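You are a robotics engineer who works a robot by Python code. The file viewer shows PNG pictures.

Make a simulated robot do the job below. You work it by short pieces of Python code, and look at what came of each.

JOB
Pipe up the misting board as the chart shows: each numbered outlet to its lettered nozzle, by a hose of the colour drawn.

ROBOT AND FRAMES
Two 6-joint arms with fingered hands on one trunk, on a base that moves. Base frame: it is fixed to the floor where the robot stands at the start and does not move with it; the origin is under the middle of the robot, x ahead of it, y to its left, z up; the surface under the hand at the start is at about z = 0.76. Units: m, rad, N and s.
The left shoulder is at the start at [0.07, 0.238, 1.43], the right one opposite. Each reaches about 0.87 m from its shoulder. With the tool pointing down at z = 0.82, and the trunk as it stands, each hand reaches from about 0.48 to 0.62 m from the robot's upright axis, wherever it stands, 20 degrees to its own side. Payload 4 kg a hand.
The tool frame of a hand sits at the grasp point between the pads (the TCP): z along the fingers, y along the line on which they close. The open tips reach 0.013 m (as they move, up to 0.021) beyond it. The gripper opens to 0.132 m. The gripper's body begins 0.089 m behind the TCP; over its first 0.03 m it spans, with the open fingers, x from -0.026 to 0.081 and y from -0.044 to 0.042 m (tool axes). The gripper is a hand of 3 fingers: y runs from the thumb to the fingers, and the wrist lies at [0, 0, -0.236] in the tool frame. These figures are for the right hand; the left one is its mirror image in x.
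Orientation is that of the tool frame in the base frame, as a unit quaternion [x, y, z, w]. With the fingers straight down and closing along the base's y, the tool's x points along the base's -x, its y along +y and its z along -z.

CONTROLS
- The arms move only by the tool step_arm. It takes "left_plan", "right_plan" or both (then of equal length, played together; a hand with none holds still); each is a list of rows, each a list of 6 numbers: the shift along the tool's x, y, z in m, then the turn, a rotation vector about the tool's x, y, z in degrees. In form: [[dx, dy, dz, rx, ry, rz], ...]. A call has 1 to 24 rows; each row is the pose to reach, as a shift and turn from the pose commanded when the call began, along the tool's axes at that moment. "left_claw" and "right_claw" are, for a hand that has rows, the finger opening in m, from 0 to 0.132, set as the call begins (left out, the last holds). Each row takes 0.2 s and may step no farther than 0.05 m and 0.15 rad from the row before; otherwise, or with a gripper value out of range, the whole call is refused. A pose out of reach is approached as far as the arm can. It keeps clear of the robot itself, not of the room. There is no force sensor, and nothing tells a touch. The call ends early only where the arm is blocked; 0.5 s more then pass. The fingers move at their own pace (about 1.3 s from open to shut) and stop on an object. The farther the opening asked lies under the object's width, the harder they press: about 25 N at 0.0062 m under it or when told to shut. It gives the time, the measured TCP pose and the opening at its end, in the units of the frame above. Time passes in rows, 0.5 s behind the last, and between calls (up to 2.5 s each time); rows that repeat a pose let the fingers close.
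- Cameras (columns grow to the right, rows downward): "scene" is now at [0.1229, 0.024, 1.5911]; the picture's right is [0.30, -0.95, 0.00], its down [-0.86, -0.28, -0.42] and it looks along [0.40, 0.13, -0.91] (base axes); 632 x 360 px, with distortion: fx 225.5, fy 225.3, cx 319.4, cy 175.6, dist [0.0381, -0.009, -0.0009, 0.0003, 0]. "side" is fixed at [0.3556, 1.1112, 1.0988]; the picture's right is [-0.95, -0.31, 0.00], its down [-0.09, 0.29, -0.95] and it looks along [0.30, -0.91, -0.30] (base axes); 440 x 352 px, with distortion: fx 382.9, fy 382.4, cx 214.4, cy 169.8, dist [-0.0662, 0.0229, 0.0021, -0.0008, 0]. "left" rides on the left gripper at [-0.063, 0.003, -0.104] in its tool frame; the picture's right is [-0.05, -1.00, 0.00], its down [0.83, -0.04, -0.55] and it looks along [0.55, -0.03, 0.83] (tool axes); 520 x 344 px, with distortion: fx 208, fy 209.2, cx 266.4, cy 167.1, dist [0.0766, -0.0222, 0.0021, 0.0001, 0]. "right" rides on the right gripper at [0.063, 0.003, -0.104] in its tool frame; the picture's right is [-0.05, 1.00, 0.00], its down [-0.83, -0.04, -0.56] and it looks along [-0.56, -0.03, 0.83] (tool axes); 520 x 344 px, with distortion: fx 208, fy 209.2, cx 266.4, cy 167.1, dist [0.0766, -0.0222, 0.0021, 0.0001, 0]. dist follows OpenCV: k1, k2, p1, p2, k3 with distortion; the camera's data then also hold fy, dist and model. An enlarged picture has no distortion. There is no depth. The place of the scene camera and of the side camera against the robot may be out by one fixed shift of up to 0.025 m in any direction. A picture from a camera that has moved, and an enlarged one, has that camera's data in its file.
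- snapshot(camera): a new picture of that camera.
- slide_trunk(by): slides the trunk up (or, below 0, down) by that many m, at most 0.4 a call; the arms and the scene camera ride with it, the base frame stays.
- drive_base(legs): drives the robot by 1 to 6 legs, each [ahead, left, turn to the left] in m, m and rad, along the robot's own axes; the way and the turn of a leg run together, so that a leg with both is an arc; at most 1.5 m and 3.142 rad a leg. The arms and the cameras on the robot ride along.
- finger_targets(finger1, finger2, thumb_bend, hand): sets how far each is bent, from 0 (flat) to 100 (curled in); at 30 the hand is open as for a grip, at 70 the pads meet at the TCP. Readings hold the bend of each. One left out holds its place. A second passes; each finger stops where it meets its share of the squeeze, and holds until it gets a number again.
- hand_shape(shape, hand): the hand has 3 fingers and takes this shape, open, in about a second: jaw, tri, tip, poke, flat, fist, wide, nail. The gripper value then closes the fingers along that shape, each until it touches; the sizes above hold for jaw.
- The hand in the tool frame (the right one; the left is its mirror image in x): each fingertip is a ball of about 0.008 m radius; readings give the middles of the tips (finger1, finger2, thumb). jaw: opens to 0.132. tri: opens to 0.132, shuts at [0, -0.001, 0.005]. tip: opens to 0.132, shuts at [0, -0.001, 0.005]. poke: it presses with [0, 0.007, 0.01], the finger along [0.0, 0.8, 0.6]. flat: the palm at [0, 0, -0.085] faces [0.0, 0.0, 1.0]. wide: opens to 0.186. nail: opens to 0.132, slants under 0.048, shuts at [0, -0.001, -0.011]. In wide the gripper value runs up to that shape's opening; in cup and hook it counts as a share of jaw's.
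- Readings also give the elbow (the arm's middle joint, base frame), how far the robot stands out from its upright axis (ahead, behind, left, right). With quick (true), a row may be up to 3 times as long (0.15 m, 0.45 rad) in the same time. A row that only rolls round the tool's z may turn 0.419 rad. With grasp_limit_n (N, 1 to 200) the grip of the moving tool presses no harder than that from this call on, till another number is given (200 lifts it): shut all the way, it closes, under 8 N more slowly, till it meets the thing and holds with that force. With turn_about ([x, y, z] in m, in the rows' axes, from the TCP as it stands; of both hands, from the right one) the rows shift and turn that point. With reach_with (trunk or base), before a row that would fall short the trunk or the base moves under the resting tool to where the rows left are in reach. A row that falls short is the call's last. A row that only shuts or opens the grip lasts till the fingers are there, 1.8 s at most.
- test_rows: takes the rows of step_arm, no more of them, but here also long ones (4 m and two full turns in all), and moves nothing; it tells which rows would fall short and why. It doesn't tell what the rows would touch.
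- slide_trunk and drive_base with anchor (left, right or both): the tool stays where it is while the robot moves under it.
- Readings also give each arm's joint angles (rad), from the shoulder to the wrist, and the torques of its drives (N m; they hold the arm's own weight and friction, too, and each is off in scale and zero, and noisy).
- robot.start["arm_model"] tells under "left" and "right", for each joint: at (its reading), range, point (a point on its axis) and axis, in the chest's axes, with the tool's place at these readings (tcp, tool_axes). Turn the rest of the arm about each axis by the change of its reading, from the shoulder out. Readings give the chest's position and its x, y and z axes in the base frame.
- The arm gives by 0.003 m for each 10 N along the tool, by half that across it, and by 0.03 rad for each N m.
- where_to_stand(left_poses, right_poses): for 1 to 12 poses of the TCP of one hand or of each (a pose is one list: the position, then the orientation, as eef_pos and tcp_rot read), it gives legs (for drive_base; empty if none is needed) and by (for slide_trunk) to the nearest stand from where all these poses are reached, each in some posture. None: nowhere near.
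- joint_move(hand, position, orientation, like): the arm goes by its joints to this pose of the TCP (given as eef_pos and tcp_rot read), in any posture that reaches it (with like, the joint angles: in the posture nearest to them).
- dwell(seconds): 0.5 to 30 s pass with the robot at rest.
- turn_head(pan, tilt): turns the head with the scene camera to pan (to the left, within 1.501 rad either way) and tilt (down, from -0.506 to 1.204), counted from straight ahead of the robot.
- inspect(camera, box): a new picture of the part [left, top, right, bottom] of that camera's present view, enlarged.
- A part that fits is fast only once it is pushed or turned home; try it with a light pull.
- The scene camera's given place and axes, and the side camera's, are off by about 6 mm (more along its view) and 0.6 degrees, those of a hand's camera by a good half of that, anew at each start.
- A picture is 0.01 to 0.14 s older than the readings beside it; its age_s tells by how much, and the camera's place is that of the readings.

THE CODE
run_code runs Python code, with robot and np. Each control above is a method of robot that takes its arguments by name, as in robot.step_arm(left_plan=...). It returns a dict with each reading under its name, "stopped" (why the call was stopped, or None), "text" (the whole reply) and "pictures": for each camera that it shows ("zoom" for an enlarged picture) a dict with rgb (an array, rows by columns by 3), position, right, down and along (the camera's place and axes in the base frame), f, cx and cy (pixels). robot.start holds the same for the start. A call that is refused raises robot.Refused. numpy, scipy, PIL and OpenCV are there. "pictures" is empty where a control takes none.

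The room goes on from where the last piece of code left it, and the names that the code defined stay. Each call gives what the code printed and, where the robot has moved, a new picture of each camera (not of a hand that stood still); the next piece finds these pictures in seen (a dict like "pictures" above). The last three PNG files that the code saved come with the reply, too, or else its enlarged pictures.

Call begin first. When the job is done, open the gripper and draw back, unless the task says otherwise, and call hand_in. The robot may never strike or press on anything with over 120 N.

Request:
begin()

```text
The code runs in /workdir/runs/start0.
t: 0.0
left_eef_pos: [0.3765, 0.4505, 1.008]
left_tcp_rot: [-0.001, 1.0, -0.001, -0.001]
left_width: 0.1319
left_shape: jaw
left_bend: [30.0, 30.0, 30.0]
left_fingertips: [[-0.0119, 0.0736, 0.0054], [0.0122, 0.0742, 0.0045], [-0.0005, -0.0757, 0.0043]]
left_joint angles: [-0.215, 1.079, 0.0, 1.92, 1.038, -1.527, 1.876]
left_joint torques: [6.1, 10.57, 0.32, 1.93, -0.1, -0.07, -0.04]
left_elbow: [0.065, 0.5192, 1.2742]
right_eef_pos: [0.4323, -0.2379, 0.9035]
right_tcp_rot: [0.0, 1.0, 0.0, -0.001]
right_width: 0.132
right_shape: jaw
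right_bend: [30.0, 30.0, 30.0]
right_fingertips: [[0.0119, 0.0739, 0.005], [-0.0122, 0.0731, 0.0046], [0.0002, -0.0748, 0.0029]]
right_joint angles: [0.049, 0.0, 0.0, 1.707, 0.0, -1.756, -1.571]
right_joint torques: [7.48, -0.17, -0.38, 6.22, 0.05, -0.11, -0.04]
right_elbow: [0.1156, -0.2382, 1.1117]
trunk travel left (down, up): [-0.875, 0.065]
robot x, y, heading: [-0.004, 0.0007, -0.001]
stands out: [0.47, 0.235, 0.597, 0.322]
chest position: [0.0018, 0.0028, 1.4294]
chest axes: [[1.0, 0.0, -0.0017], [0.0, 1.0, -0.001], [0.0017, 0.001, 1.0]]
head pan, tilt: [0.309, 1.134]
at 0 s; pictures: scene, right, left, side
```

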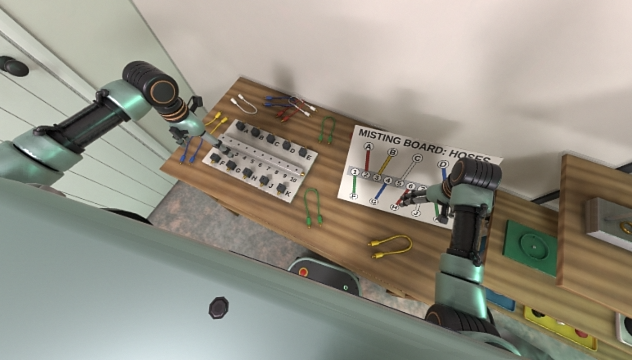

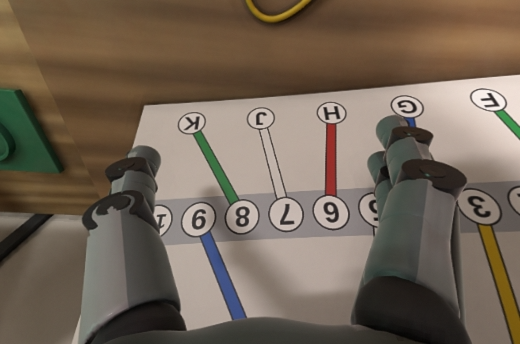

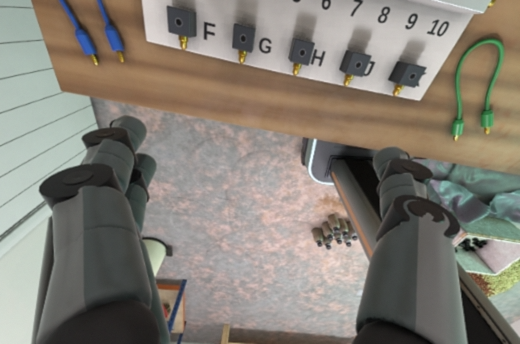

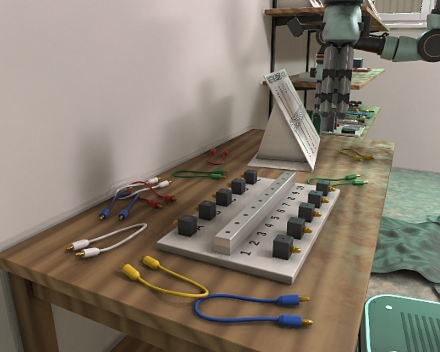

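```python
import json
print(robot.start.keys())
print(robot.start['arm_model'])
for k,v in robot.start['pictures'].items():
    print(k,{a:b for a,b in v.items() if a!='rgb'})
r=robot.inspect(camera='scene',box=[330,115,510,235])
print(r['text'])
r=robot.inspect(camera='scene',box=[170,75,350,235])
r=robot.inspect(camera='side',box=[40,130,380,340])
```

```text
dict_keys(['stopped', 'text', 't', 'left_eef_pos', 'left_tcp_rot', 'left_width', 'left_shape', 'left_bend', 'left_fingertips', 'left_joint angles', 'left_joint torques', 'left_elbow', 'right_eef_pos', 'right_tcp_rot', 'right_width', 'right_shape', 'right_bend', 'right_fingertips', 'right_joint angles', 'right_joint torques', 'right_elbow', 'trunk travel left (down, up)', 'robot x, y, heading', 'stands out', 'chest position', 'chest axes', 'head pan, tilt', 'pictures', 'arm_model'])
{'left': {'at': [-0.21433, 1.07774, 0.0, 1.91916, 1.03795, -1.52804, 1.8764], 'range': [[-1.15192, 2.96706], [-0.40143, 2.56563], [0.0, 0.0], [0.03491, 2.51327], [-2.86234, 2.86234], [-2.00713, 2.00713], [-3.00197, 3.00197]], 'point': [[0.0676, 0.1665, 0.0007], [0.0676, 0.2363, 0.0008], [0.058, 0.321, -0.0436], [0.0648, 0.5188, -0.1535], [0.1682, 0.5132, -0.1728], [0.3726, 0.4487, -0.1816], [0.3727, 0.4488, -0.2366]], 'axis': [[0.0, -1.0, -0.001], [0.9775, 0.0002, -0.2111], [0.0, 0.0, 0.0], [-0.186, -0.4724, -0.8615], [-0.9529, 0.3006, 0.0409], [-0.3009, -0.9536, -0.0017], [-0.0023, -0.001, 1.0]], 'slides': [False, False, False, False, False, False, False], 'tcp': [0.3732, 0.449, -0.4179], 'tool_axes': [[-1.0, 0.0001, -0.0023], [0.0001, 1.0, 0.001], [0.0023, 0.001, -1.0]]}, 'right': {'at': [0.04817, 0.0, 0.0, 1.70746, 0.0, -1.75493, -1.5708], 'range': [[-1.15192, 2.96706], [-0.40143, 2.56563], [0.0, 0.0], [0.03491, 2.51327], [-2.86234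, 2.86234], [-2.00713, 2.00713], [-3.00197, 3.00197]], 'point': [[0.0676, -0.1693, 0.0004], [0.0676, -0.2391, 0.0003], [0.0724, -0.239, -0.0957], [0.1135, -0.2388, -0.3183], [0.2182, -0.2388, -0.329], [0.429, -0.2388, -0.2893], [0.4291, -0.2388, -0.3443]], 'axis': [[0.0, -1.0, -0.001], [-0.9988, 0.0, -0.0498], [0.0, 0.0, 0.0], [0.0, -1.0, -0.001], [0.9827, -0.0002, 0.1854], [0.0, -1.0, -0.0009], [0.0023, 0.0009, -1.0]], 'slides': [False, False, False, False, False, False, False], 'tcp': [0.4296, -0.2386, -0.5256], 'tool_axes': [[-1.0, 0.0001, -0.0023], [0.0001, 1.0, 0.0009], [0.0023, 0.0009, -1.0]]}}
scene {'position': array([0.1229, 0.024 , 1.5911]), 'right': array([ 3.039e-01, -9.527e-01,  4.000e-04]), 'down': array([-0.8642, -0.2758, -0.4208]), 'along': array([ 0.4011,  0.1275, -0.9071]), 'f': 225.5, 'cx': 319.4, 'cy': 175.6, 'fy': 225.3, 'dist': array([ 0.0381, -0.009 , -0.0009,  0.0003,  0.    ]), 'model': 'radial', 'age_s': 0.022}
right {'position': array([ 0.3703, -0.2323,  1.0063]), 'right': array([ 0.0506,  0.9987, -0.0017]), 'down': array([ 0.8316, -0.0411,  0.5539]), 'along': array([ 0.5532, -0.0295, -0.8326]), 'f': 208.0, 'cx': 266.4, 'cy': 167.1, 'fy': 209.2, 'dist': array([ 0.0766, -0.0222,  0.0021,  0.0001,  0.    ]), 'model': 'radial', 'age_s': 0.031}
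left {'position': array([0.4401, 0.4533, 1.1115]), 'right': array([ 0.0539, -0.9986,  0.0019]), 'down': array([-0.8306, -0.0437,  0.5552]), 'along': array([-0.5544, -0.0314, -0.8317]), 'f': 208.0, 'cx': 266.4, 'cy': 167.1, 'fy': 209.2, 'dist': array([ 0.0766, -0.0222,  0.0021,  0.0001,  0.    ]), 'model': 'radial', 'age_s': 0.029}
side {'position': array([0.3556, 1.1112, 1.0988]), 'right': array([-0.9493, -0.3143,  0.    ]), 'down': array([-0.0948,  0.2864, -0.9534]), 'along': array([ 0.2996, -0.9051, -0.3017]), 'f': 382.9, 'cx': 214.4, 'cy': 169.8, 'fy': 382.4, 'dist': array([-0.0662,  0.0229,  0.0021, -0.0008,  0.    ]), 'model': 'radial', 'age_s': 0.032}
2.99 times; it has an f, cx and cy of its own
at 0 s; pictures: 002_zoom.png, 003_zoom.png, 004_zoom.png
```

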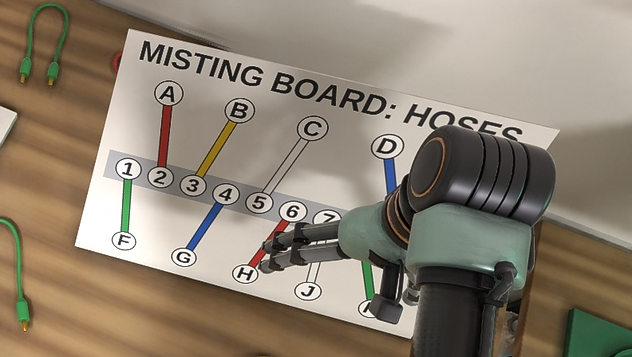

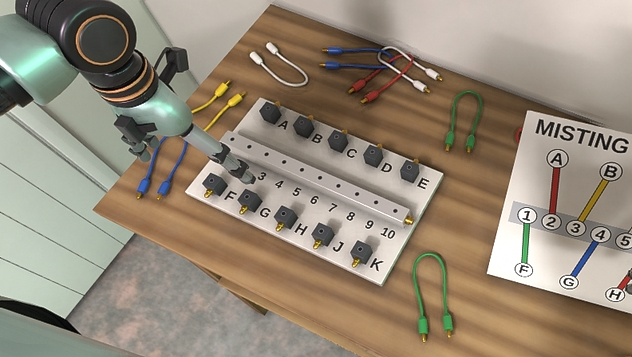

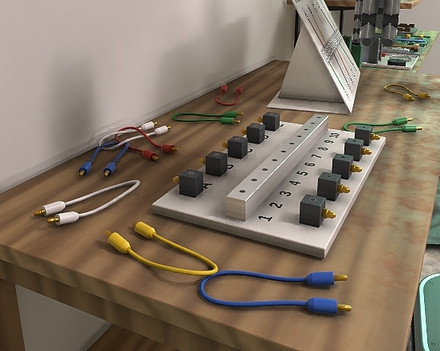

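```python
import time, os
print(os.listdir('.'))
r=robot.inspect(camera='side',box=[130,160,350,300])
r=robot.inspect(camera='left',box=[130,0,510,150])
r=robot.inspect(camera='side',box=[50,160,190,270])
print(r['text'], {a:b for a,b in r['pictures']['zoom'].items() if a!='rgb'})
```

```text
['now.json', '.link', '.new', '.mark', '.shown', 'printed.txt', 'pics']
3.09 times; it has an f, cx and cy of its own {'position': array([0.3556, 1.1112, 1.0988]), 'right': array([-0.9493, -0.3143,  0.    ]), 'down': array([-0.0948,  0.2864, -0.9534]), 'along': array([ 0.2996, -0.9051, -0.3017]), 'f': 1184.3, 'cx': 515.4, 'cy': 33.9, 'age_s': 0.032}
at 0 s; pictures: 005_zoom.png, 006_zoom.png, 007_zoom.png
```

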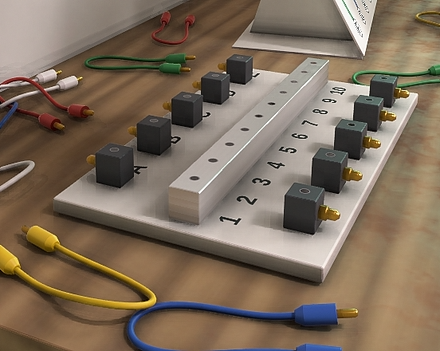

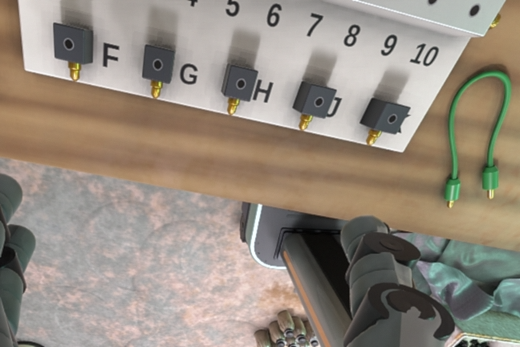

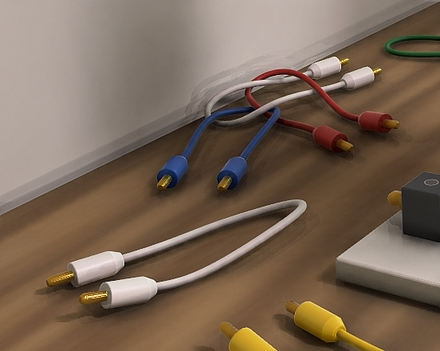

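```python
src = r'''
import numpy as np, cv2, time, pickle
from scipy.spatial.transform import Rotation as Rot, Slerp
from scipy.optimize import least_squares
from PIL import Image, ImageDraw
np.set_printoptions(precision=4, suppress=True, linewidth=160)
def nrm(v):
    v=np.asarray(v,float); return v/np.linalg.norm(v)
def camR(c):
    R=np.array([c['right'],c['down'],c['along']],float).T
    u,s,vt=np.linalg.svd(R); return u@vt
def camK(c):
    return np.array([[c['f'],0,c['cx']],[0,c.get('fy',c['f']),c['cy']],[0,0,1.]])
def camD(c):
    return np.array(c.get('dist',np.zeros(5)),float)
def ray(c,uv):
    p=cv2.undistortPointsIter(np.array([[uv]],float),camK(c),camD(c),None,None,(3,50,1e-9))[0,0]
    return np.array(c['position'],float), nrm(camR(c)@np.array([p[0],p[1],1.]))
def onz(c,uv,z):
    o,d=ray(c,uv); return o+d*(z-o[2])/d[2]
def proj(c,P):
    P=np.atleast_2d(np.asarray(P,float)); Q=(P-np.array(c['position']))@camR(c)
    uv,_=cv2.projectPoints(Q,np.zeros(3),np.zeros(3),camK(c),camD(c)); uv=uv[:,0]
    return uv[0] if len(uv)==1 else uv
def tri(obs):
    A=np.zeros((3,3));b=np.zeros(3);rs=[]
    for c,uv in obs:
        o,d=ray(c,uv);M=np.eye(3)-np.outer(d,d);A+=M;b+=M@o;rs.append((o,M))
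    p=np.linalg.solve(A,b)
    return p,[round(float(np.linalg.norm(M@(p-o))),4) for o,M in rs]
'''
open('lib1.py','w').write(src); exec(src)
P0=robot.start['pictures']
sc,sd,lc=P0['scene'],P0['side'],P0['left']
# nozzle F, K tops
print('F',tri([(sc,(170+214/3.5,75+183/3.5)),(sd,(130+304/2,160+189/2)),(lc,(130+69/1.368,44/1.368))]))
for uv in [(161,166),(241,77),(203,162),(297,203),(319,154),(235,119),(560,200),(430,290)]:
    print(uv,onz(sc,uv,0.76))
print(robot.start['text'])
```

```text
F (array([0.4647, 0.5461, 0.8197]), [0.0885, 0.0569, 0.0387])
(161, 166) [0.3347 0.7691 0.76  ]
(241, 77) [0.891  0.6822 0.76  ]
(203, 162) [0.4028 0.6187 0.76  ]
(297, 203) [0.3534 0.1875 0.76  ]
(319, 154) [0.5863 0.1732 0.76  ]
(235, 119) [0.6444 0.5939 0.76  ]
(560, 200) [ 0.6679 -0.7511  0.76  ]
(430, 290) [ 0.2087 -0.3258  0.76  ]
t: 0.0
left_eef_pos: [0.3765, 0.4505, 1.008]
left_tcp_rot: [-0.001, 1.0, -0.001, -0.001]
left_width: 0.1319
left_shape: jaw
left_bend: [30.0, 30.0, 30.0]
left_fingertips: [[-0.0119, 0.0736, 0.0054], [0.0122, 0.0742, 0.0045], [-0.0005, -0.0757, 0.0043]]
left_joint angles: [-0.215, 1.079, 0.0, 1.92, 1.038, -1.527, 1.876]
left_joint torques: [6.1, 10.57, 0.32, 1.93, -0.1, -0.07, -0.04]
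left_elbow: [0.065, 0.5192, 1.2742]
right_eef_pos: [0.4323, -0.2379, 0.9035]
right_tcp_rot: [0.0, 1.0, 0.0, -0.001]
right_width: 0.132
right_shape: jaw
right_bend: [30.0, 30.0, 30.0]
right_fingertips: [[0.0119, 0.0739, 0.005], [-0.0122, 0.0731, 0.0046], [0.0002, -0.0748, 0.0029]]
right_joint angles: [0.049, 0.0, 0.0, 1.707, 0.0, -1.756, -1.571]
right_joint torques: [7.48, -0.17, -0.38, 6.22, 0.05, -0.11, -0.04]
right_elbow: [0.1156, -0.2382, 1.1117]
trunk travel left (down, up): [-0.875, 0.065]
robot x, y, heading: [-0.004, 0.0007, -0.001]
stands out: [0.47, 0.235, 0.597, 0.322]
chest position: [0.0018, 0.0028, 1.4294]
chest axes: [[1.0, 0.0, -0.0017], [0.0, 1.0, -0.001], [0.0017, 0.001, 1.0]]
head pan, tilt: [0.309, 1.134]
at 0 s; pictures: none, as the robot has not moved
```

```python
src2 = r'''
AM=robot.start['arm_model']
def fk(hand,q,pts=False):
    m=AM[hand]; R=np.eye(3); t=np.zeros(3); P=[]
    for i in range(7):
        a=np.array(m['axis'][i],float); p=np.array(m['point'][i],float)
        P.append(R@p+t)
        if np.linalg.norm(a)<.5: continue
        Ri=Rot.from_rotvec(nrm(a)*(q[i]-m['at'][i])).as_matrix()
        t=t+R@(p-Ri@p); R=R@Ri
    T=np.array(m['tool_axes'],float).T; u,s,vt=np.linalg.svd(T); T=u@vt
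    if pts: return R@np.array(m['tcp'])+t, R@T, np.array(P)
    return R@np.array(m['tcp'])+t, R@T
IDX=[0,1,3,4,5,6]
class St: pass
S=St(); S.r=robot.start; S.cmd={}
def upd(r):
    d=dict(S.r); d.update({k:v for k,v in r.items()}); S.r=d; return r
def pose(hand,r=None):
    r=r or S.r
    return np.array(r[hand+'_eef_pos'],float), Rot.from_quat(r[hand+'_tcp_rot']).as_matrix()
def chest(r=None):
    r=r or S.r
    A=np.array(r['chest axes'],float).T; u,s,vt=np.linalg.svd(A)
    return np.array(r['chest position'],float), u@vt
def Q(hand): return np.array(S.r[hand+'_joint angles'],float)
def ik(hand,p,R,q0=None,ch=None):
    cp,cR=ch if ch is not None else chest()
    pl=cR.T@(np.asarray(p)-cp); Rl=cR.T@R
    rg=np.array(AM[hand]['range'])[IDX]
    q0=Q(hand) if q0 is None else np.array(q0,float)
    def f(x):
        q=np.zeros(7);q[IDX]=x
        a,b=fk(hand,q)
        return np.r_[(a-pl),0.2*Rot.from_matrix(b@Rl.T).as_rotvec()]
    s=least_squares(f,np.clip(q0[IDX],rg[:,0]+1e-3,rg[:,1]-1e-3),bounds=(rg[:,0],rg[:,1]),max_nfev=60)
    q=np.zeros(7);q[IDX]=s.x
    marg=np.minimum(s.x-rg[:,0],rg[:,1]-s.x).min()
    return q,float(np.linalg.norm(s.fun)),float(marg)
def frame(z,y):
    z=nrm(z); y=np.asarray(y,float); y=nrm(y-z*(y@z)); return np.array([np.cross(y,z),y,z]).T
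def Rz(d): return Rot.from_euler('z',d,degrees=True).as_matrix()
def Ry(d): return Rot.from_euler('y',d,degrees=True).as_matrix()
def Rx(d): return Rot.from_euler('x',d,degrees=True).as_matrix()
DOWN=np.diag([-1.,1,-1])
def rows_for(p0,R0,wps,step=0.03,astep=0.12):
    out=[];pa,Ra=p0,R0
    for p,R in wps:
        p=np.asarray(p,float)
        rv=Rot.from_matrix(Ra.T@R).as_rotvec()
        n=max(1,int(np.ceil(max(np.linalg.norm(p-pa)/step,np.linalg.norm(rv)/astep)-1e-6)))
        for k in range(1,n+1):
            out.append((pa+(p-pa)*k/n, Ra@Rot.from_rotvec(rv*k/n).as_matrix()))
        pa,Ra=p,R
    return out
def rel(p0,R0,poses):
    return [list(map(float,np.r_[R0.T@(p-p0),np.degrees(Rot.from_matrix(R0.T@R).as_rotvec())])) for p,R in poses]
def sync(hand=None):
    for h in ([hand] if hand else ['left','right']): S.cmd[h]=pose(h)
sync()
def go(hand,wps,step=0.03,astep=0.12,claw=None,hold=0,verbose=True,**kw):
    if isinstance(wps,tuple): wps=[wps]
    p0,R0=S.cmd[hand]
    ps=rows_for(p0,R0,wps,step,astep); ps+= [ps[-1]]*hold
    while ps:
        ch,ps=ps[:24],ps[24:]
        a={hand+'_plan':rel(p0,R0,ch)}
        if claw is not None: a[hand+'_claw']=float(claw); claw=None
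        r=upd(robot.step_arm(**a,**kw))
        p0,R0=ch[-1]; S.cmd[hand]=(p0,R0)
        if r['stopped']:
            print('STOPPED',r['stopped']); print(r['text'][:400]); sync(hand); break
    pm,Rm=pose(hand)
    if verbose: print(hand,'at',pm,'err mm',np.round((pm-p0)*1000,1),'deg',np.round(np.degrees(Rot.from_matrix(Rm@R0.T).as_rotvec()),2),'w',r[hand+'_width'],'q',Q(hand))
    return r
def check(hand,wps,step=0.05,astep=0.15):
    if isinstance(wps,tuple): wps=[wps]
    p0,R0=S.cmd[hand]; q=Q(hand); worst=(0,9)
    for p,R in rows_for(p0,R0,wps,step,astep):
        q,e,m=ik(hand,p,R,q); worst=(max(worst[0],e),min(worst[1],m))
    return worst,q
def save(img,name):
    Image.fromarray(np.asarray(img,np.uint8)).save(name)
def snap(cam):
    r=robot.snapshot(camera=cam); return r['pictures'][cam]
def zoom(cam,box):
    r=robot.inspect(camera=cam,box=[int(round(b)) for b in box]); return r['pictures']['zoom']
'''
open('lib2.py','w').write(src2); exec(src2)
for h in ['left','right']:
    a,b=fk(h,Q(h)); cp,cR=chest(); print(h,cp+cR@a,pose(h)[0]); print(cR@b)
print(check('right',(np.array([0.36,-0.30,1.05]),DOWN)))
```

```text
left [0.3743 0.4515 1.0106] [0.3765 0.4505 1.008 ]
[[-1.      0.0015  0.0013]
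 [ 0.0015  1.      0.0007]
 [-0.0013  0.0007 -1.    ]]
right [ 0.4306 -0.2363  0.9035] [ 0.4323 -0.2379  0.9035]
[[-1.     -0.0001 -0.0001]
 [-0.0001  1.     -0.0001]
 [ 0.0001 -0.0001 -1.    ]]
((0.011548136154884705, 4.440892098500626e-16), array([-0.0908,  0.5708,  0.    ,  2.2628,  0.6753, -2.0071, -1.1612]))
at 0 s; pictures: none, as the robot has not moved
```

```python
print(check('right',(np.array([0.36,-0.45,1.0]),DOWN)))
go('right',[(np.array([0.41,-0.24,0.97]),DOWN),(np.array([0.36,-0.47,1.0]),DOWN)])
z=zoom('scene',[330,115,510,235])
```

```text
((2.5610724426499474e-09, 0.1839322018970142), array([-0.3033,  1.1413,  0.    ,  1.9384,  1.0672, -1.4345, -1.2348]))
right at [ 0.3617 -0.4695  0.9986] err mm [ 1.7  0.5 -1.4] deg [0.11 0.11 0.  ] w 0.132 q [-0.34   1.213  0.     1.895  1.127 -1.36  -1.258]
at 3 s; pictures: scene, right, side, 009_zoom.png
```

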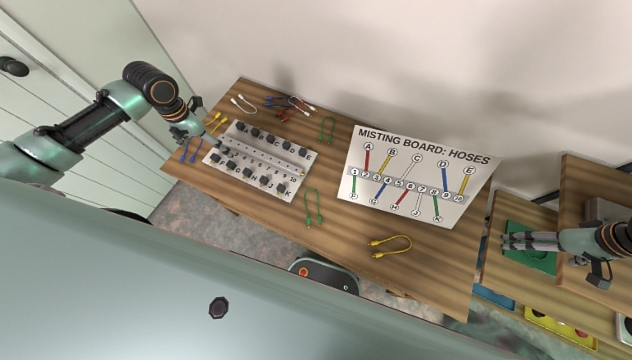

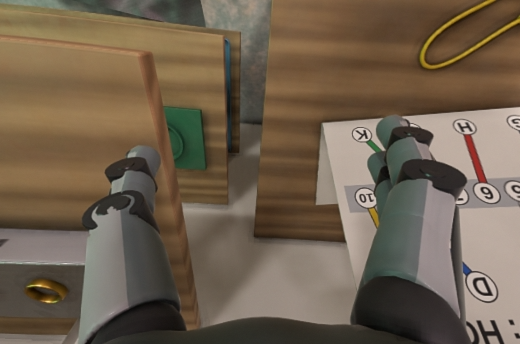

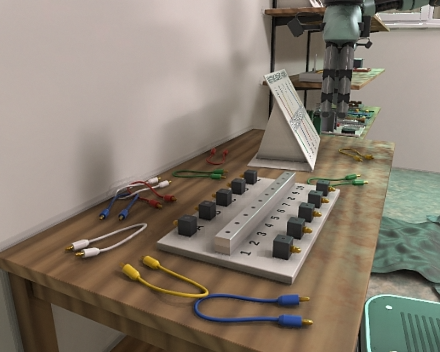

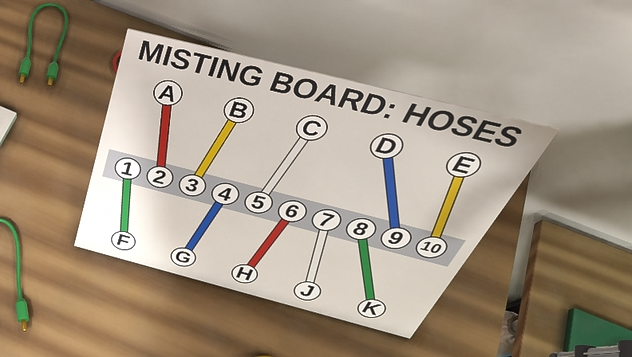

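```python
print(check('right',(np.array([0.37,-0.36,1.03]),DOWN)))
go('right',[(np.array([0.37,-0.38,1.03]),DOWN)])
ims=[]
for pan,tilt in [(1.3,0.7),(0.3,0.4),(-1.0,0.7)]:
    upd(robot.turn_head(pan=pan,tilt=tilt)); c=snap('scene'); ims.append(c)
upd(robot.turn_head(pan=0.6,tilt=1.0))
save(np.vstack([c['rgb'] for c in ims]),'room.png')
room=ims
```

```text
((1.993139946654415e-11, 0.12961201826223046), array([-0.1008,  0.7451,  0.    ,  2.1281,  0.7851, -1.8775, -1.1855]))
right at [ 0.3699 -0.3781  1.0281] err mm [-0.1  1.9 -1.9] deg [0.   0.11 0.  ] w 0.132 q [-0.131  0.859  0.     2.1    0.874 -1.787 -1.169]
at 12 s; pictures: scene, right, side, room.png
```

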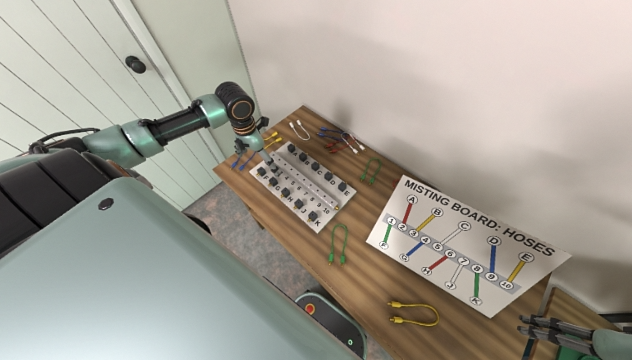

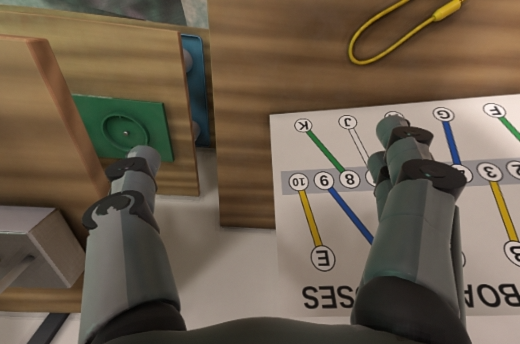

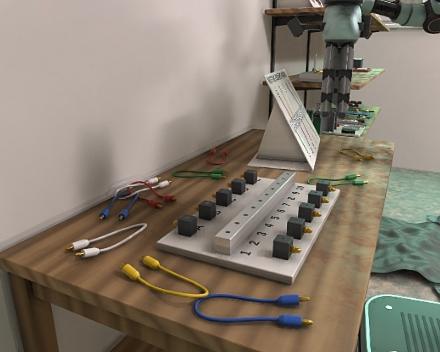

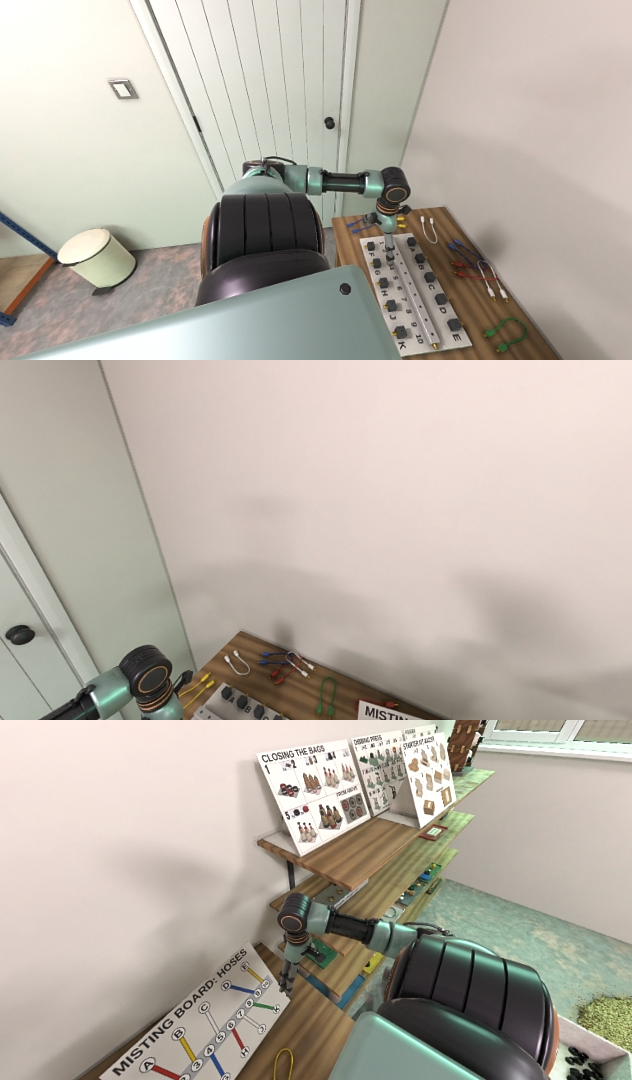

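```python
for uv in [(470,322),(161,166),(241,77),(508,181)]:
    print('table',uv,onz(sc,uv,0.76))
c=room[0]
for uv in [(140,252),(200,243),(20,270)]:
    print('left wall floor',uv,onz(c,uv,0.0))
print('knob',tri([(room[0],(329,123)),(room[1],(19,634-360)),(sc,(14,66))]))
print('shelf top corner', tri([(room[2],(350,893-720)),(sd,(325,27))]))
for z in [1.1,1.2,1.3]:
    print(z,onz(room[2],(350,893-720),z),onz(room[2],(258,843-720),z))
print('chart top', tri([(sc,(354,125)),(sd,(264,76))]),tri([(sc,(505,158)),(sd,(284,70))]))
print('chart bot', tri([(sc,(337,197)),(sd,(315,169))]))
print(S.r['text'])
```

```text
table (470, 322) [ 0.1586 -0.4491  0.76  ]
table (161, 166) [0.3347 0.7691 0.76  ]
table (241, 77) [0.891  0.6822 0.76  ]
table (508, 181) [ 0.693 -0.573  0.76 ]
left wall floor (140, 252) [-1.0179  1.4423  0.    ]
left wall floor (200, 243) [-0.5797  1.3997  0.    ]
left wall floor (20, 270) [-1.8019  1.5164  0.    ]
knob (array([0.4702, 1.2999, 0.987 ]), [0.0015, 0.0018, 0.002])
shelf top corner (array([ 0.3931, -0.6334,  1.1736]), [0.0559, 0.0559])
1.1 [ 0.3667 -0.6977  1.1   ] [ 0.9371 -0.8015  1.1   ]
1.2 [ 0.3186 -0.5836  1.2   ] [ 0.7818 -0.6679  1.2   ]
1.3 [ 0.2706 -0.4694  1.3   ] [ 0.6264 -0.5342  1.3   ]
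chart top (array([0.5636, 0.0539, 1.0306]), [0.001, 0.001]) (array([ 0.5743, -0.3722,  1.029 ]), [0.0044, 0.0044])
chart bot (array([0.4125, 0.0474, 0.778 ]), [0.0043, 0.0043])
t: 11.5
left_eef_pos: [0.377, 0.4505, 1.0083]
left_tcp_rot: [-0.001, 1.0, -0.001, -0.001]
left_width: 0.1319
left_shape: jaw
left_bend: [30.0, 30.0, 30.0]
left_fingertips: [[-0.0119, 0.0736, 0.0054], [0.0122, 0.0742, 0.0045], [-0.0005, -0.0757, 0.0043]]
left_joint angles: [-0.213, 1.075, 0.0, 1.918, 1.037, -1.531, 1.874]
left_joint torques: [6.13, 10.46, 0.42, 1.95, -0.14, -0.04, -0.04]
left_elbow: [0.0677, 0.5203, 1.2761]
right_eef_pos: [0.3716, -0.38, 1.0285]
right_tcp_rot: [0.0, 1.0, 0.0, -0.001]
right_width: 0.132
right_shape: jaw
right_bend: [30.0, 30.0, 30.0]
right_fingertips: [[0.0119, 0.0739, 0.005], [-0.0122, 0.0731, 0.0046], [0.0002, -0.0748, 0.0029]]
right_joint angles: [-0.131, 0.857, 0.0, 2.096, 0.874, -1.785, -1.173]
right_joint torques: [5.41, 9.55, -0.28, 3.99, 0.1, -0.09, -0.05]
right_elbow: [0.0718, -0.4797, 1.2193]
trunk travel left (down, up): [-0.875, 0.065]
robot x, y, heading: [-0.004, 0.0007, -0.001]
stands out: [0.464, 0.235, 0.595, 0.559]
chest position: [0.0035, 0.0006, 1.4287]
chest axes: [[1.0, 0.0, -0.0015], [0.0, 1.0, -0.0002], [0.0015, 0.0002, 1.0]]
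head pan, tilt: [0.6, 1.002]
at 12 s; pictures: none, as the robot has not moved
```

```python
ims=[]
for sh in ['jaw','tri','tip','nail']:
    r=upd(robot.hand_shape(shape=sh,hand='left'))
    print(sh,'open',r['left_width'],r['left_bend'],r['left_fingertips'])
    for w in [0.04,0.014,0.0]:
        r=upd(robot.step_arm(left_plan=[[0]*6]*3,left_claw=w))
        print('  ',w,r['left_width'],r['left_bend'],r['left_fingertips'])
        if w==0.014:
            ims.append(r['pictures']['left']['rgb'] if 'left' in r['pictures'] else snap('left')['rgb'])
save(np.vstack([np.hstack(ims[:2]),np.hstack(ims[2:])]),'shapes.png')
```

```text
jaw open 0.1319 [30.0, 30.0, 30.0] [[-0.0119, 0.0736, 0.0054], [0.0122, 0.0742, 0.0045], [-0.0005, -0.0757, 0.0043]]
   0.04 0.0394 [58.0, 58.0, 58.0] [[-0.0112, 0.0286, 0.0051], [0.0128, 0.0283, 0.0052], [-0.0002, -0.0298, 0.005]]
   0.014 0.0146 [67.0, 67.0, 66.0] [[-0.0114, 0.014, 0.0054], [0.0119, 0.0139, 0.0059], [0.0004, -0.0147, 0.0033]]
   0.0 0.0 [73.0, 73.0, 72.0] [[-0.0118, 0.0014, 0.0032], [0.0117, 0.0011, 0.0026], [-0.0003, -0.0015, 0.0026]]
tri open 0.1318 [34.0, 34.0, 31.0] [[-0.0124, 0.067, 0.0086], [0.0123, 0.0667, 0.0077], [0.0002, -0.0693, 0.007]]
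   0.04 0.0384 [58.0, 58.0, 58.0] [[-0.0125, 0.0277, 0.0053], [0.0118, 0.0279, 0.0047], [0.0001, -0.0293, 0.0046]]
   0.014 0.0151 [66.0, 66.0, 66.0] [[-0.0126, 0.0149, 0.0054], [0.0122, 0.0154, 0.0049], [-0.0002, -0.0156, 0.0032]]
   0.0 0.0001 [72.0, 72.0, 71.0] [[-0.0121, 0.0032, 0.0028], [0.0113, 0.003, 0.003], [0.0002, 0.0001, 0.0012]]
tip open 0.1308 [35.0, 35.0, 32.0] [[-0.0122, 0.0647, 0.0083], [0.0123, 0.0653, 0.0084], [0.0, -0.0699, 0.0057]]
   0.04 0.0389 [58.0, 58.0, 58.0] [[-0.012, 0.0287, 0.005], [0.0116, 0.0281, 0.0038], [-0.0002, -0.0287, 0.0044]]
   0.014 0.0152 [66.0, 66.0, 66.0] [[-0.0119, 0.0145, 0.0047], [0.0127, 0.0157, 0.0056], [0.0001, -0.0151, 0.0043]]
   0.0 0.0 [73.0, 73.0, 71.0] [[-0.0115, 0.0023, 0.0032], [0.0113, 0.0021, 0.0024], [0.0, -0.0005, 0.0022]]
nail open 0.1222 [35.0, 35.0, 33.0] [[-0.012, 0.0651, 0.0086], [0.0122, 0.0649, 0.0087], [0.0003, -0.069, 0.0064]]
   0.04 0.04 [62.0, 62.0, 45.0] [[-0.0119, 0.0287, -0.011], [0.0122, 0.028, -0.0117], [0.0, -0.0297, -0.0113]]
   0.014 0.0126 [71.0, 71.0, 56.0] [[-0.0122, 0.0144, -0.0112], [0.0121, 0.0146, -0.0116], [0.0002, -0.0163, -0.0119]]
   0.0 0.0 [78.0, 78.0, 89.0] [[-0.0126, 0.001, -0.0126], [0.0119, 0.0013, -0.0124], [0.0006, -0.0018, -0.0144]]
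at 38 s; pictures: scene, left, side, shapes.png
```

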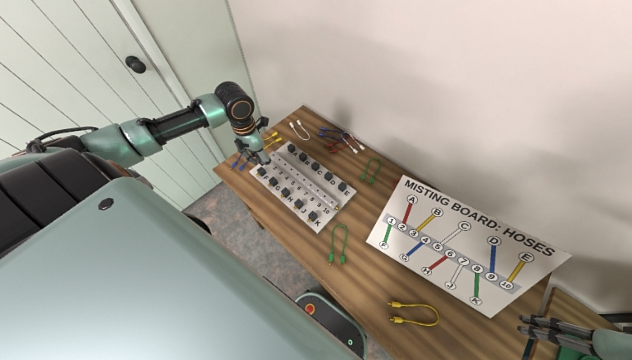

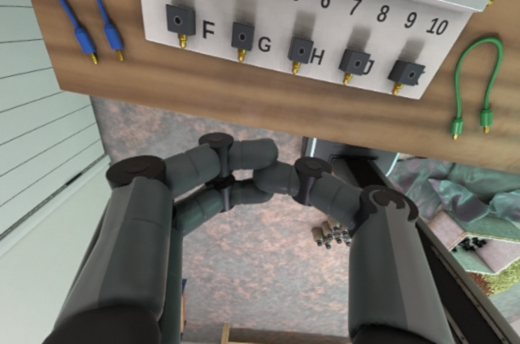

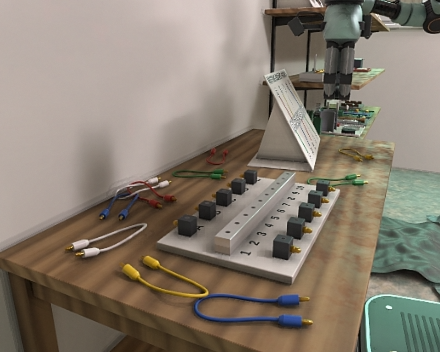

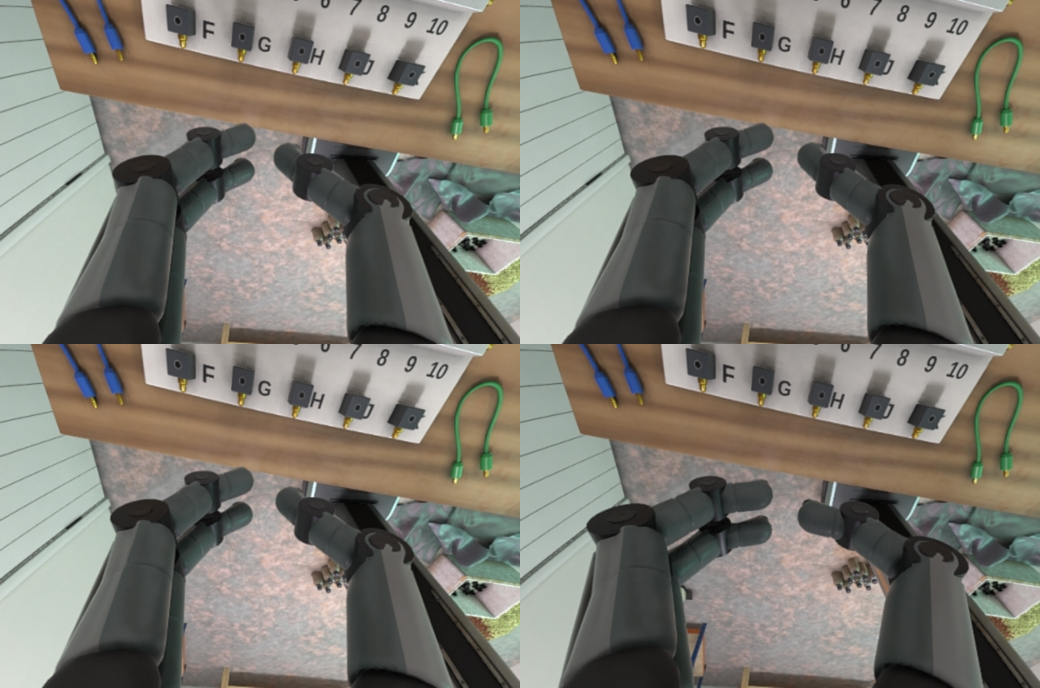

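```python
upd(robot.hand_shape(shape='jaw',hand='left'))
TH=-8.3
RT=Rz(TH)
Rl=RT@Ry(-33)@DOWN
print(Rl)
p=np.array([0.50,0.40,0.98])
print(check('left',(p,Rl)))
r=go('left',(p,Rl),claw=0.132)
c=snap('left'); print(c['position'],c['along'])
z=zoom('left',[130,60,400,240])
```

```text
[[-0.8299  0.1444  0.5389]
 [ 0.1211  0.9895 -0.0786]
 [-0.5446  0.     -0.8387]]
((4.0133307097017e-12, 0.593189931421582), array([-0.1816,  0.7551,  0.    ,  1.8422,  0.7151, -1.0134,  1.618 ]))
left at [0.4988 0.3994 0.9807] err mm [-1.2 -0.6  0.7] deg [-0.04 -0.09 -0.08] w 0.1317 q [-0.188  0.766  0.     1.855  0.717 -1.011  1.628]
[0.4958 0.4029 1.1034] [-0.015  -0.0262 -0.9995]
at 42 s; pictures: scene, left, side, 044_zoom.png
```

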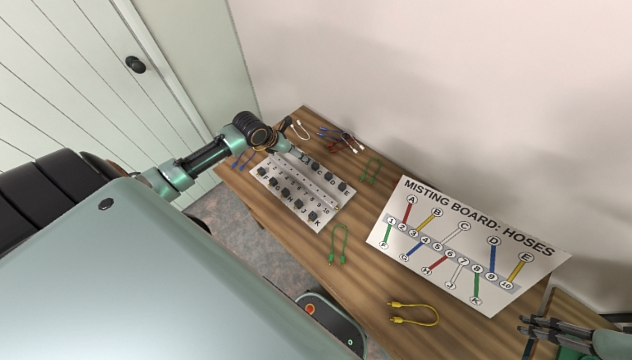

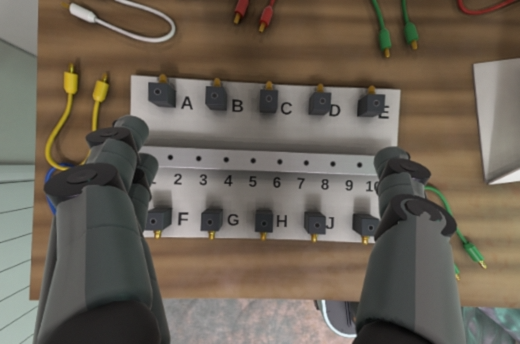

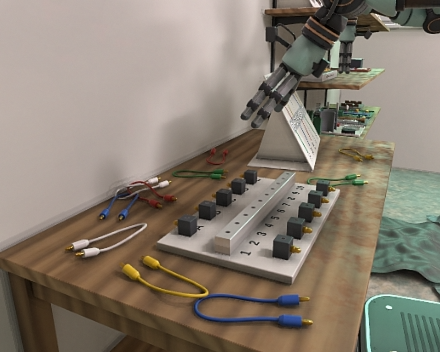

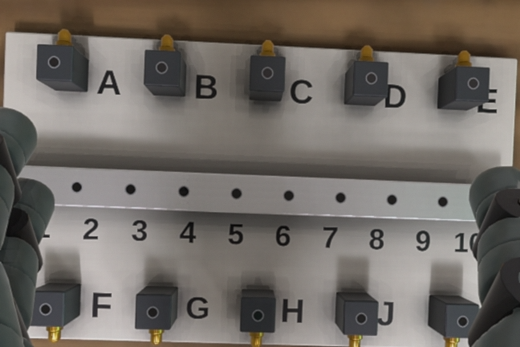

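```python
src3=r'''
SZ={'left':(520,344),'right':(520,344),'scene':(632,360),'side':(440,352)}
def hi(cam,box=None,k=3):
    """mosaic of enlarged pictures; box in plain picture px; returns a pinhole camera dict"""
    W,H=SZ[cam]; box=box or [0,0,W,H]
    w,h=W/k,H/k
    nx=max(1,int(np.ceil((box[2]-box[0]-w)/(w*0.9)-1e-6))+1); ny=max(1,int(np.ceil((box[3]-box[1]-h)/(h*0.9)-1e-6))+1)
    xs=np.linspace(box[0],box[2]-w,nx) if nx>1 else [(box[0]+box[2]-w)/2]
    ys=np.linspace(box[1],box[3]-h,ny) if ny>1 else [(box[1]+box[3]-h)/2]
    T=[]
    for y in ys:
        for x in xs:
            x=min(max(x,0),W-w); y=min(max(y,0),H-h)
            T.append(zoom(cam,[x,y,x+w,y+h]))
    f=float(np.mean([t['f'] for t in T]))
    l=min(-t['cx']*f/t['f'] for t in T); r_=max((t['rgb'].shape[1]-t['cx'])*f/t['f'] for t in T)
    tp=min(-t['cy']*f/t['f'] for t in T); b=max((t['rgb'].shape[0]-t['cy'])*f/t['f'] for t in T)
    cx,cy=-l,-tp; OW,OH=int(r_-l),int(b-tp)
    acc=np.zeros((OH,OW,3),np.float32); wt=np.zeros((OH,OW),np.float32)
    for t in T:
        s=f/t['f']; M=np.array([[s,0,cx-s*t['cx']],[0,s,cy-s*t['cy']]])
        hh,ww=t['rgb'].shape[:2]
        m=np.minimum(np.minimum(np.arange(ww)+1,ww-np.arange(ww))[None],np.minimum(np.arange(hh)+1,hh-np.arange(hh))[:,None]).astype(np.float32)
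        m=cv2.warpAffine(m,M,(OW,OH))
        acc+=cv2.warpAffine(t['rgb'].astype(np.float32),M,(OW,OH),flags=cv2.INTER_CUBIC,borderMode=cv2.BORDER_REPLICATE)*m[...,None]; wt+=m
    img=np.clip(acc/np.maximum(wt,1e-6)[...,None],0,255).astype(np.uint8)
    c={k_:np.array(np.mean([t[k_] for t in T],0)) for k_ in ['position','right','down','along']}
    c.update(rgb=img,f=f,cx=cx,cy=cy,cam=cam)
    if cam in('left','right'): c['tool']=pose(cam); c['tips']=np.array(S.r[cam+'_fingertips'])
    c['spread']=np.std([t['position'] for t in T],0)
    return c
'''
open('lib3.py','w').write(src3); exec(src3)
t0=time.time(); c=hi('left'); print(time.time()-t0,c['rgb'].shape,c['f'],c['cx'],c['cy'],c['spread'])
save(c['rgb'],'a.png'); V=[c]
```

```text
12.90256118774414 (1029, 1544, 3) 645.45625 790.561148307716 502.1446188953035 [0. 0. 0.]
at 42 s; pictures: a.png
```

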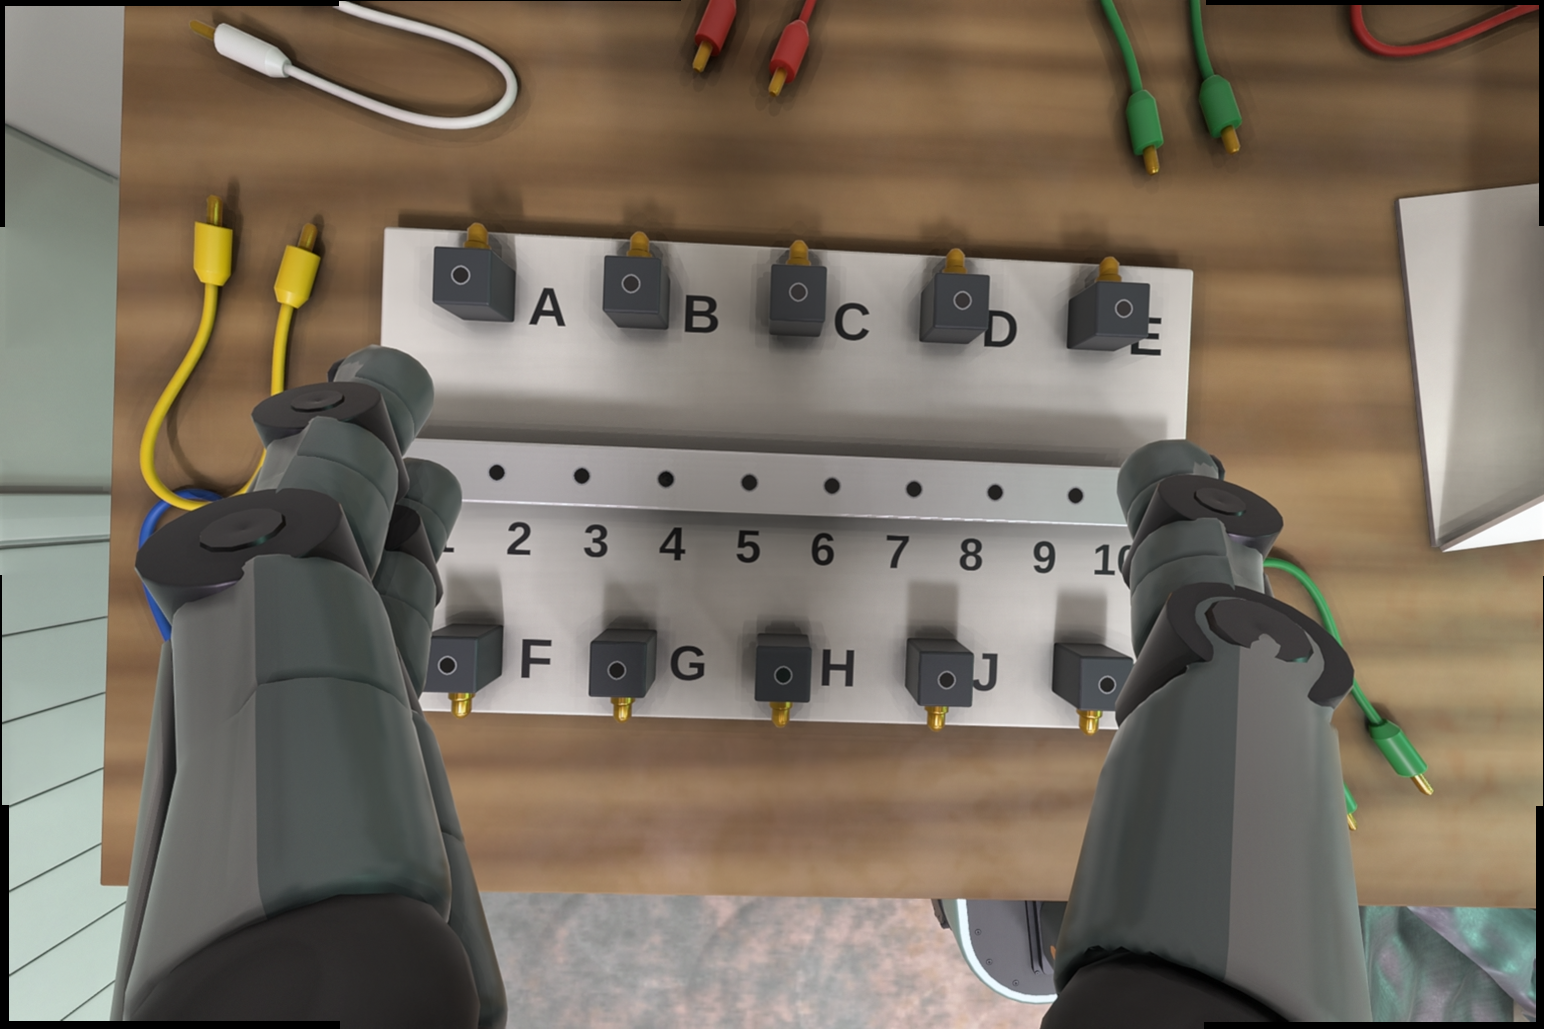

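```python
poses=[(np.array([0.46,0.47,0.90]),RT@Ry(-33)@DOWN),
       (np.array([0.46,0.32,0.90]),Rz(-35)@RT@Ry(-33)@DOWN),
       (np.array([0.52,0.36,0.92]),Rz(25)@RT@Ry(-10)@DOWN),
       (np.array([0.50,0.40,0.90]),Rz(-80)@RT@Ry(-35)@DOWN)]
q=Q('left')
for p,R in poses:
    q,e,m=ik('left',p,R,q); print(q,e,m)
for p,R in poses[:2]:
    go('left',(p,R),hold=2)
    c=hi('left',k=2.2); V.append(c)
save(np.vstack([cv2.resize(v['rgb'],(1100,730)) for v in V[1:]]),'a.png')
```

```text
[-0.2911  0.8042  0.      1.5732  0.9242 -0.7136  1.36  ] 6.265753690575956e-09 0.8608020253436459
[-0.1698  0.555   0.      1.649   0.974  -1.0521  0.7221] 4.461247080564195e-11 0.8642757219452948
[ 0.2108  0.3034  0.      1.4977  0.2544 -1.5434  1.8378] 1.672417519785853e-09 0.4636892808054003
[ 0.507   0.5386  0.      0.6913  1.0437 -1.563  -0.4738] 4.7900237239361e-13 0.4441045463905642
left at [0.4587 0.4689 0.902 ] err mm [-1.3 -1.1  2. ] deg [ 0.03 -0.2   0.06] w 0.1317 q [-0.302  0.813  0.     1.59   0.918 -0.71   1.377]
left at [0.4581 0.3204 0.9034] err mm [-1.9  0.4  3.4] deg [ 0.19 -0.24 -0.21] w 0.1317 q [-0.182  0.564  0.     1.672  0.972 -1.049  0.735]
at 46 s; pictures: scene, left, side, a.png
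```

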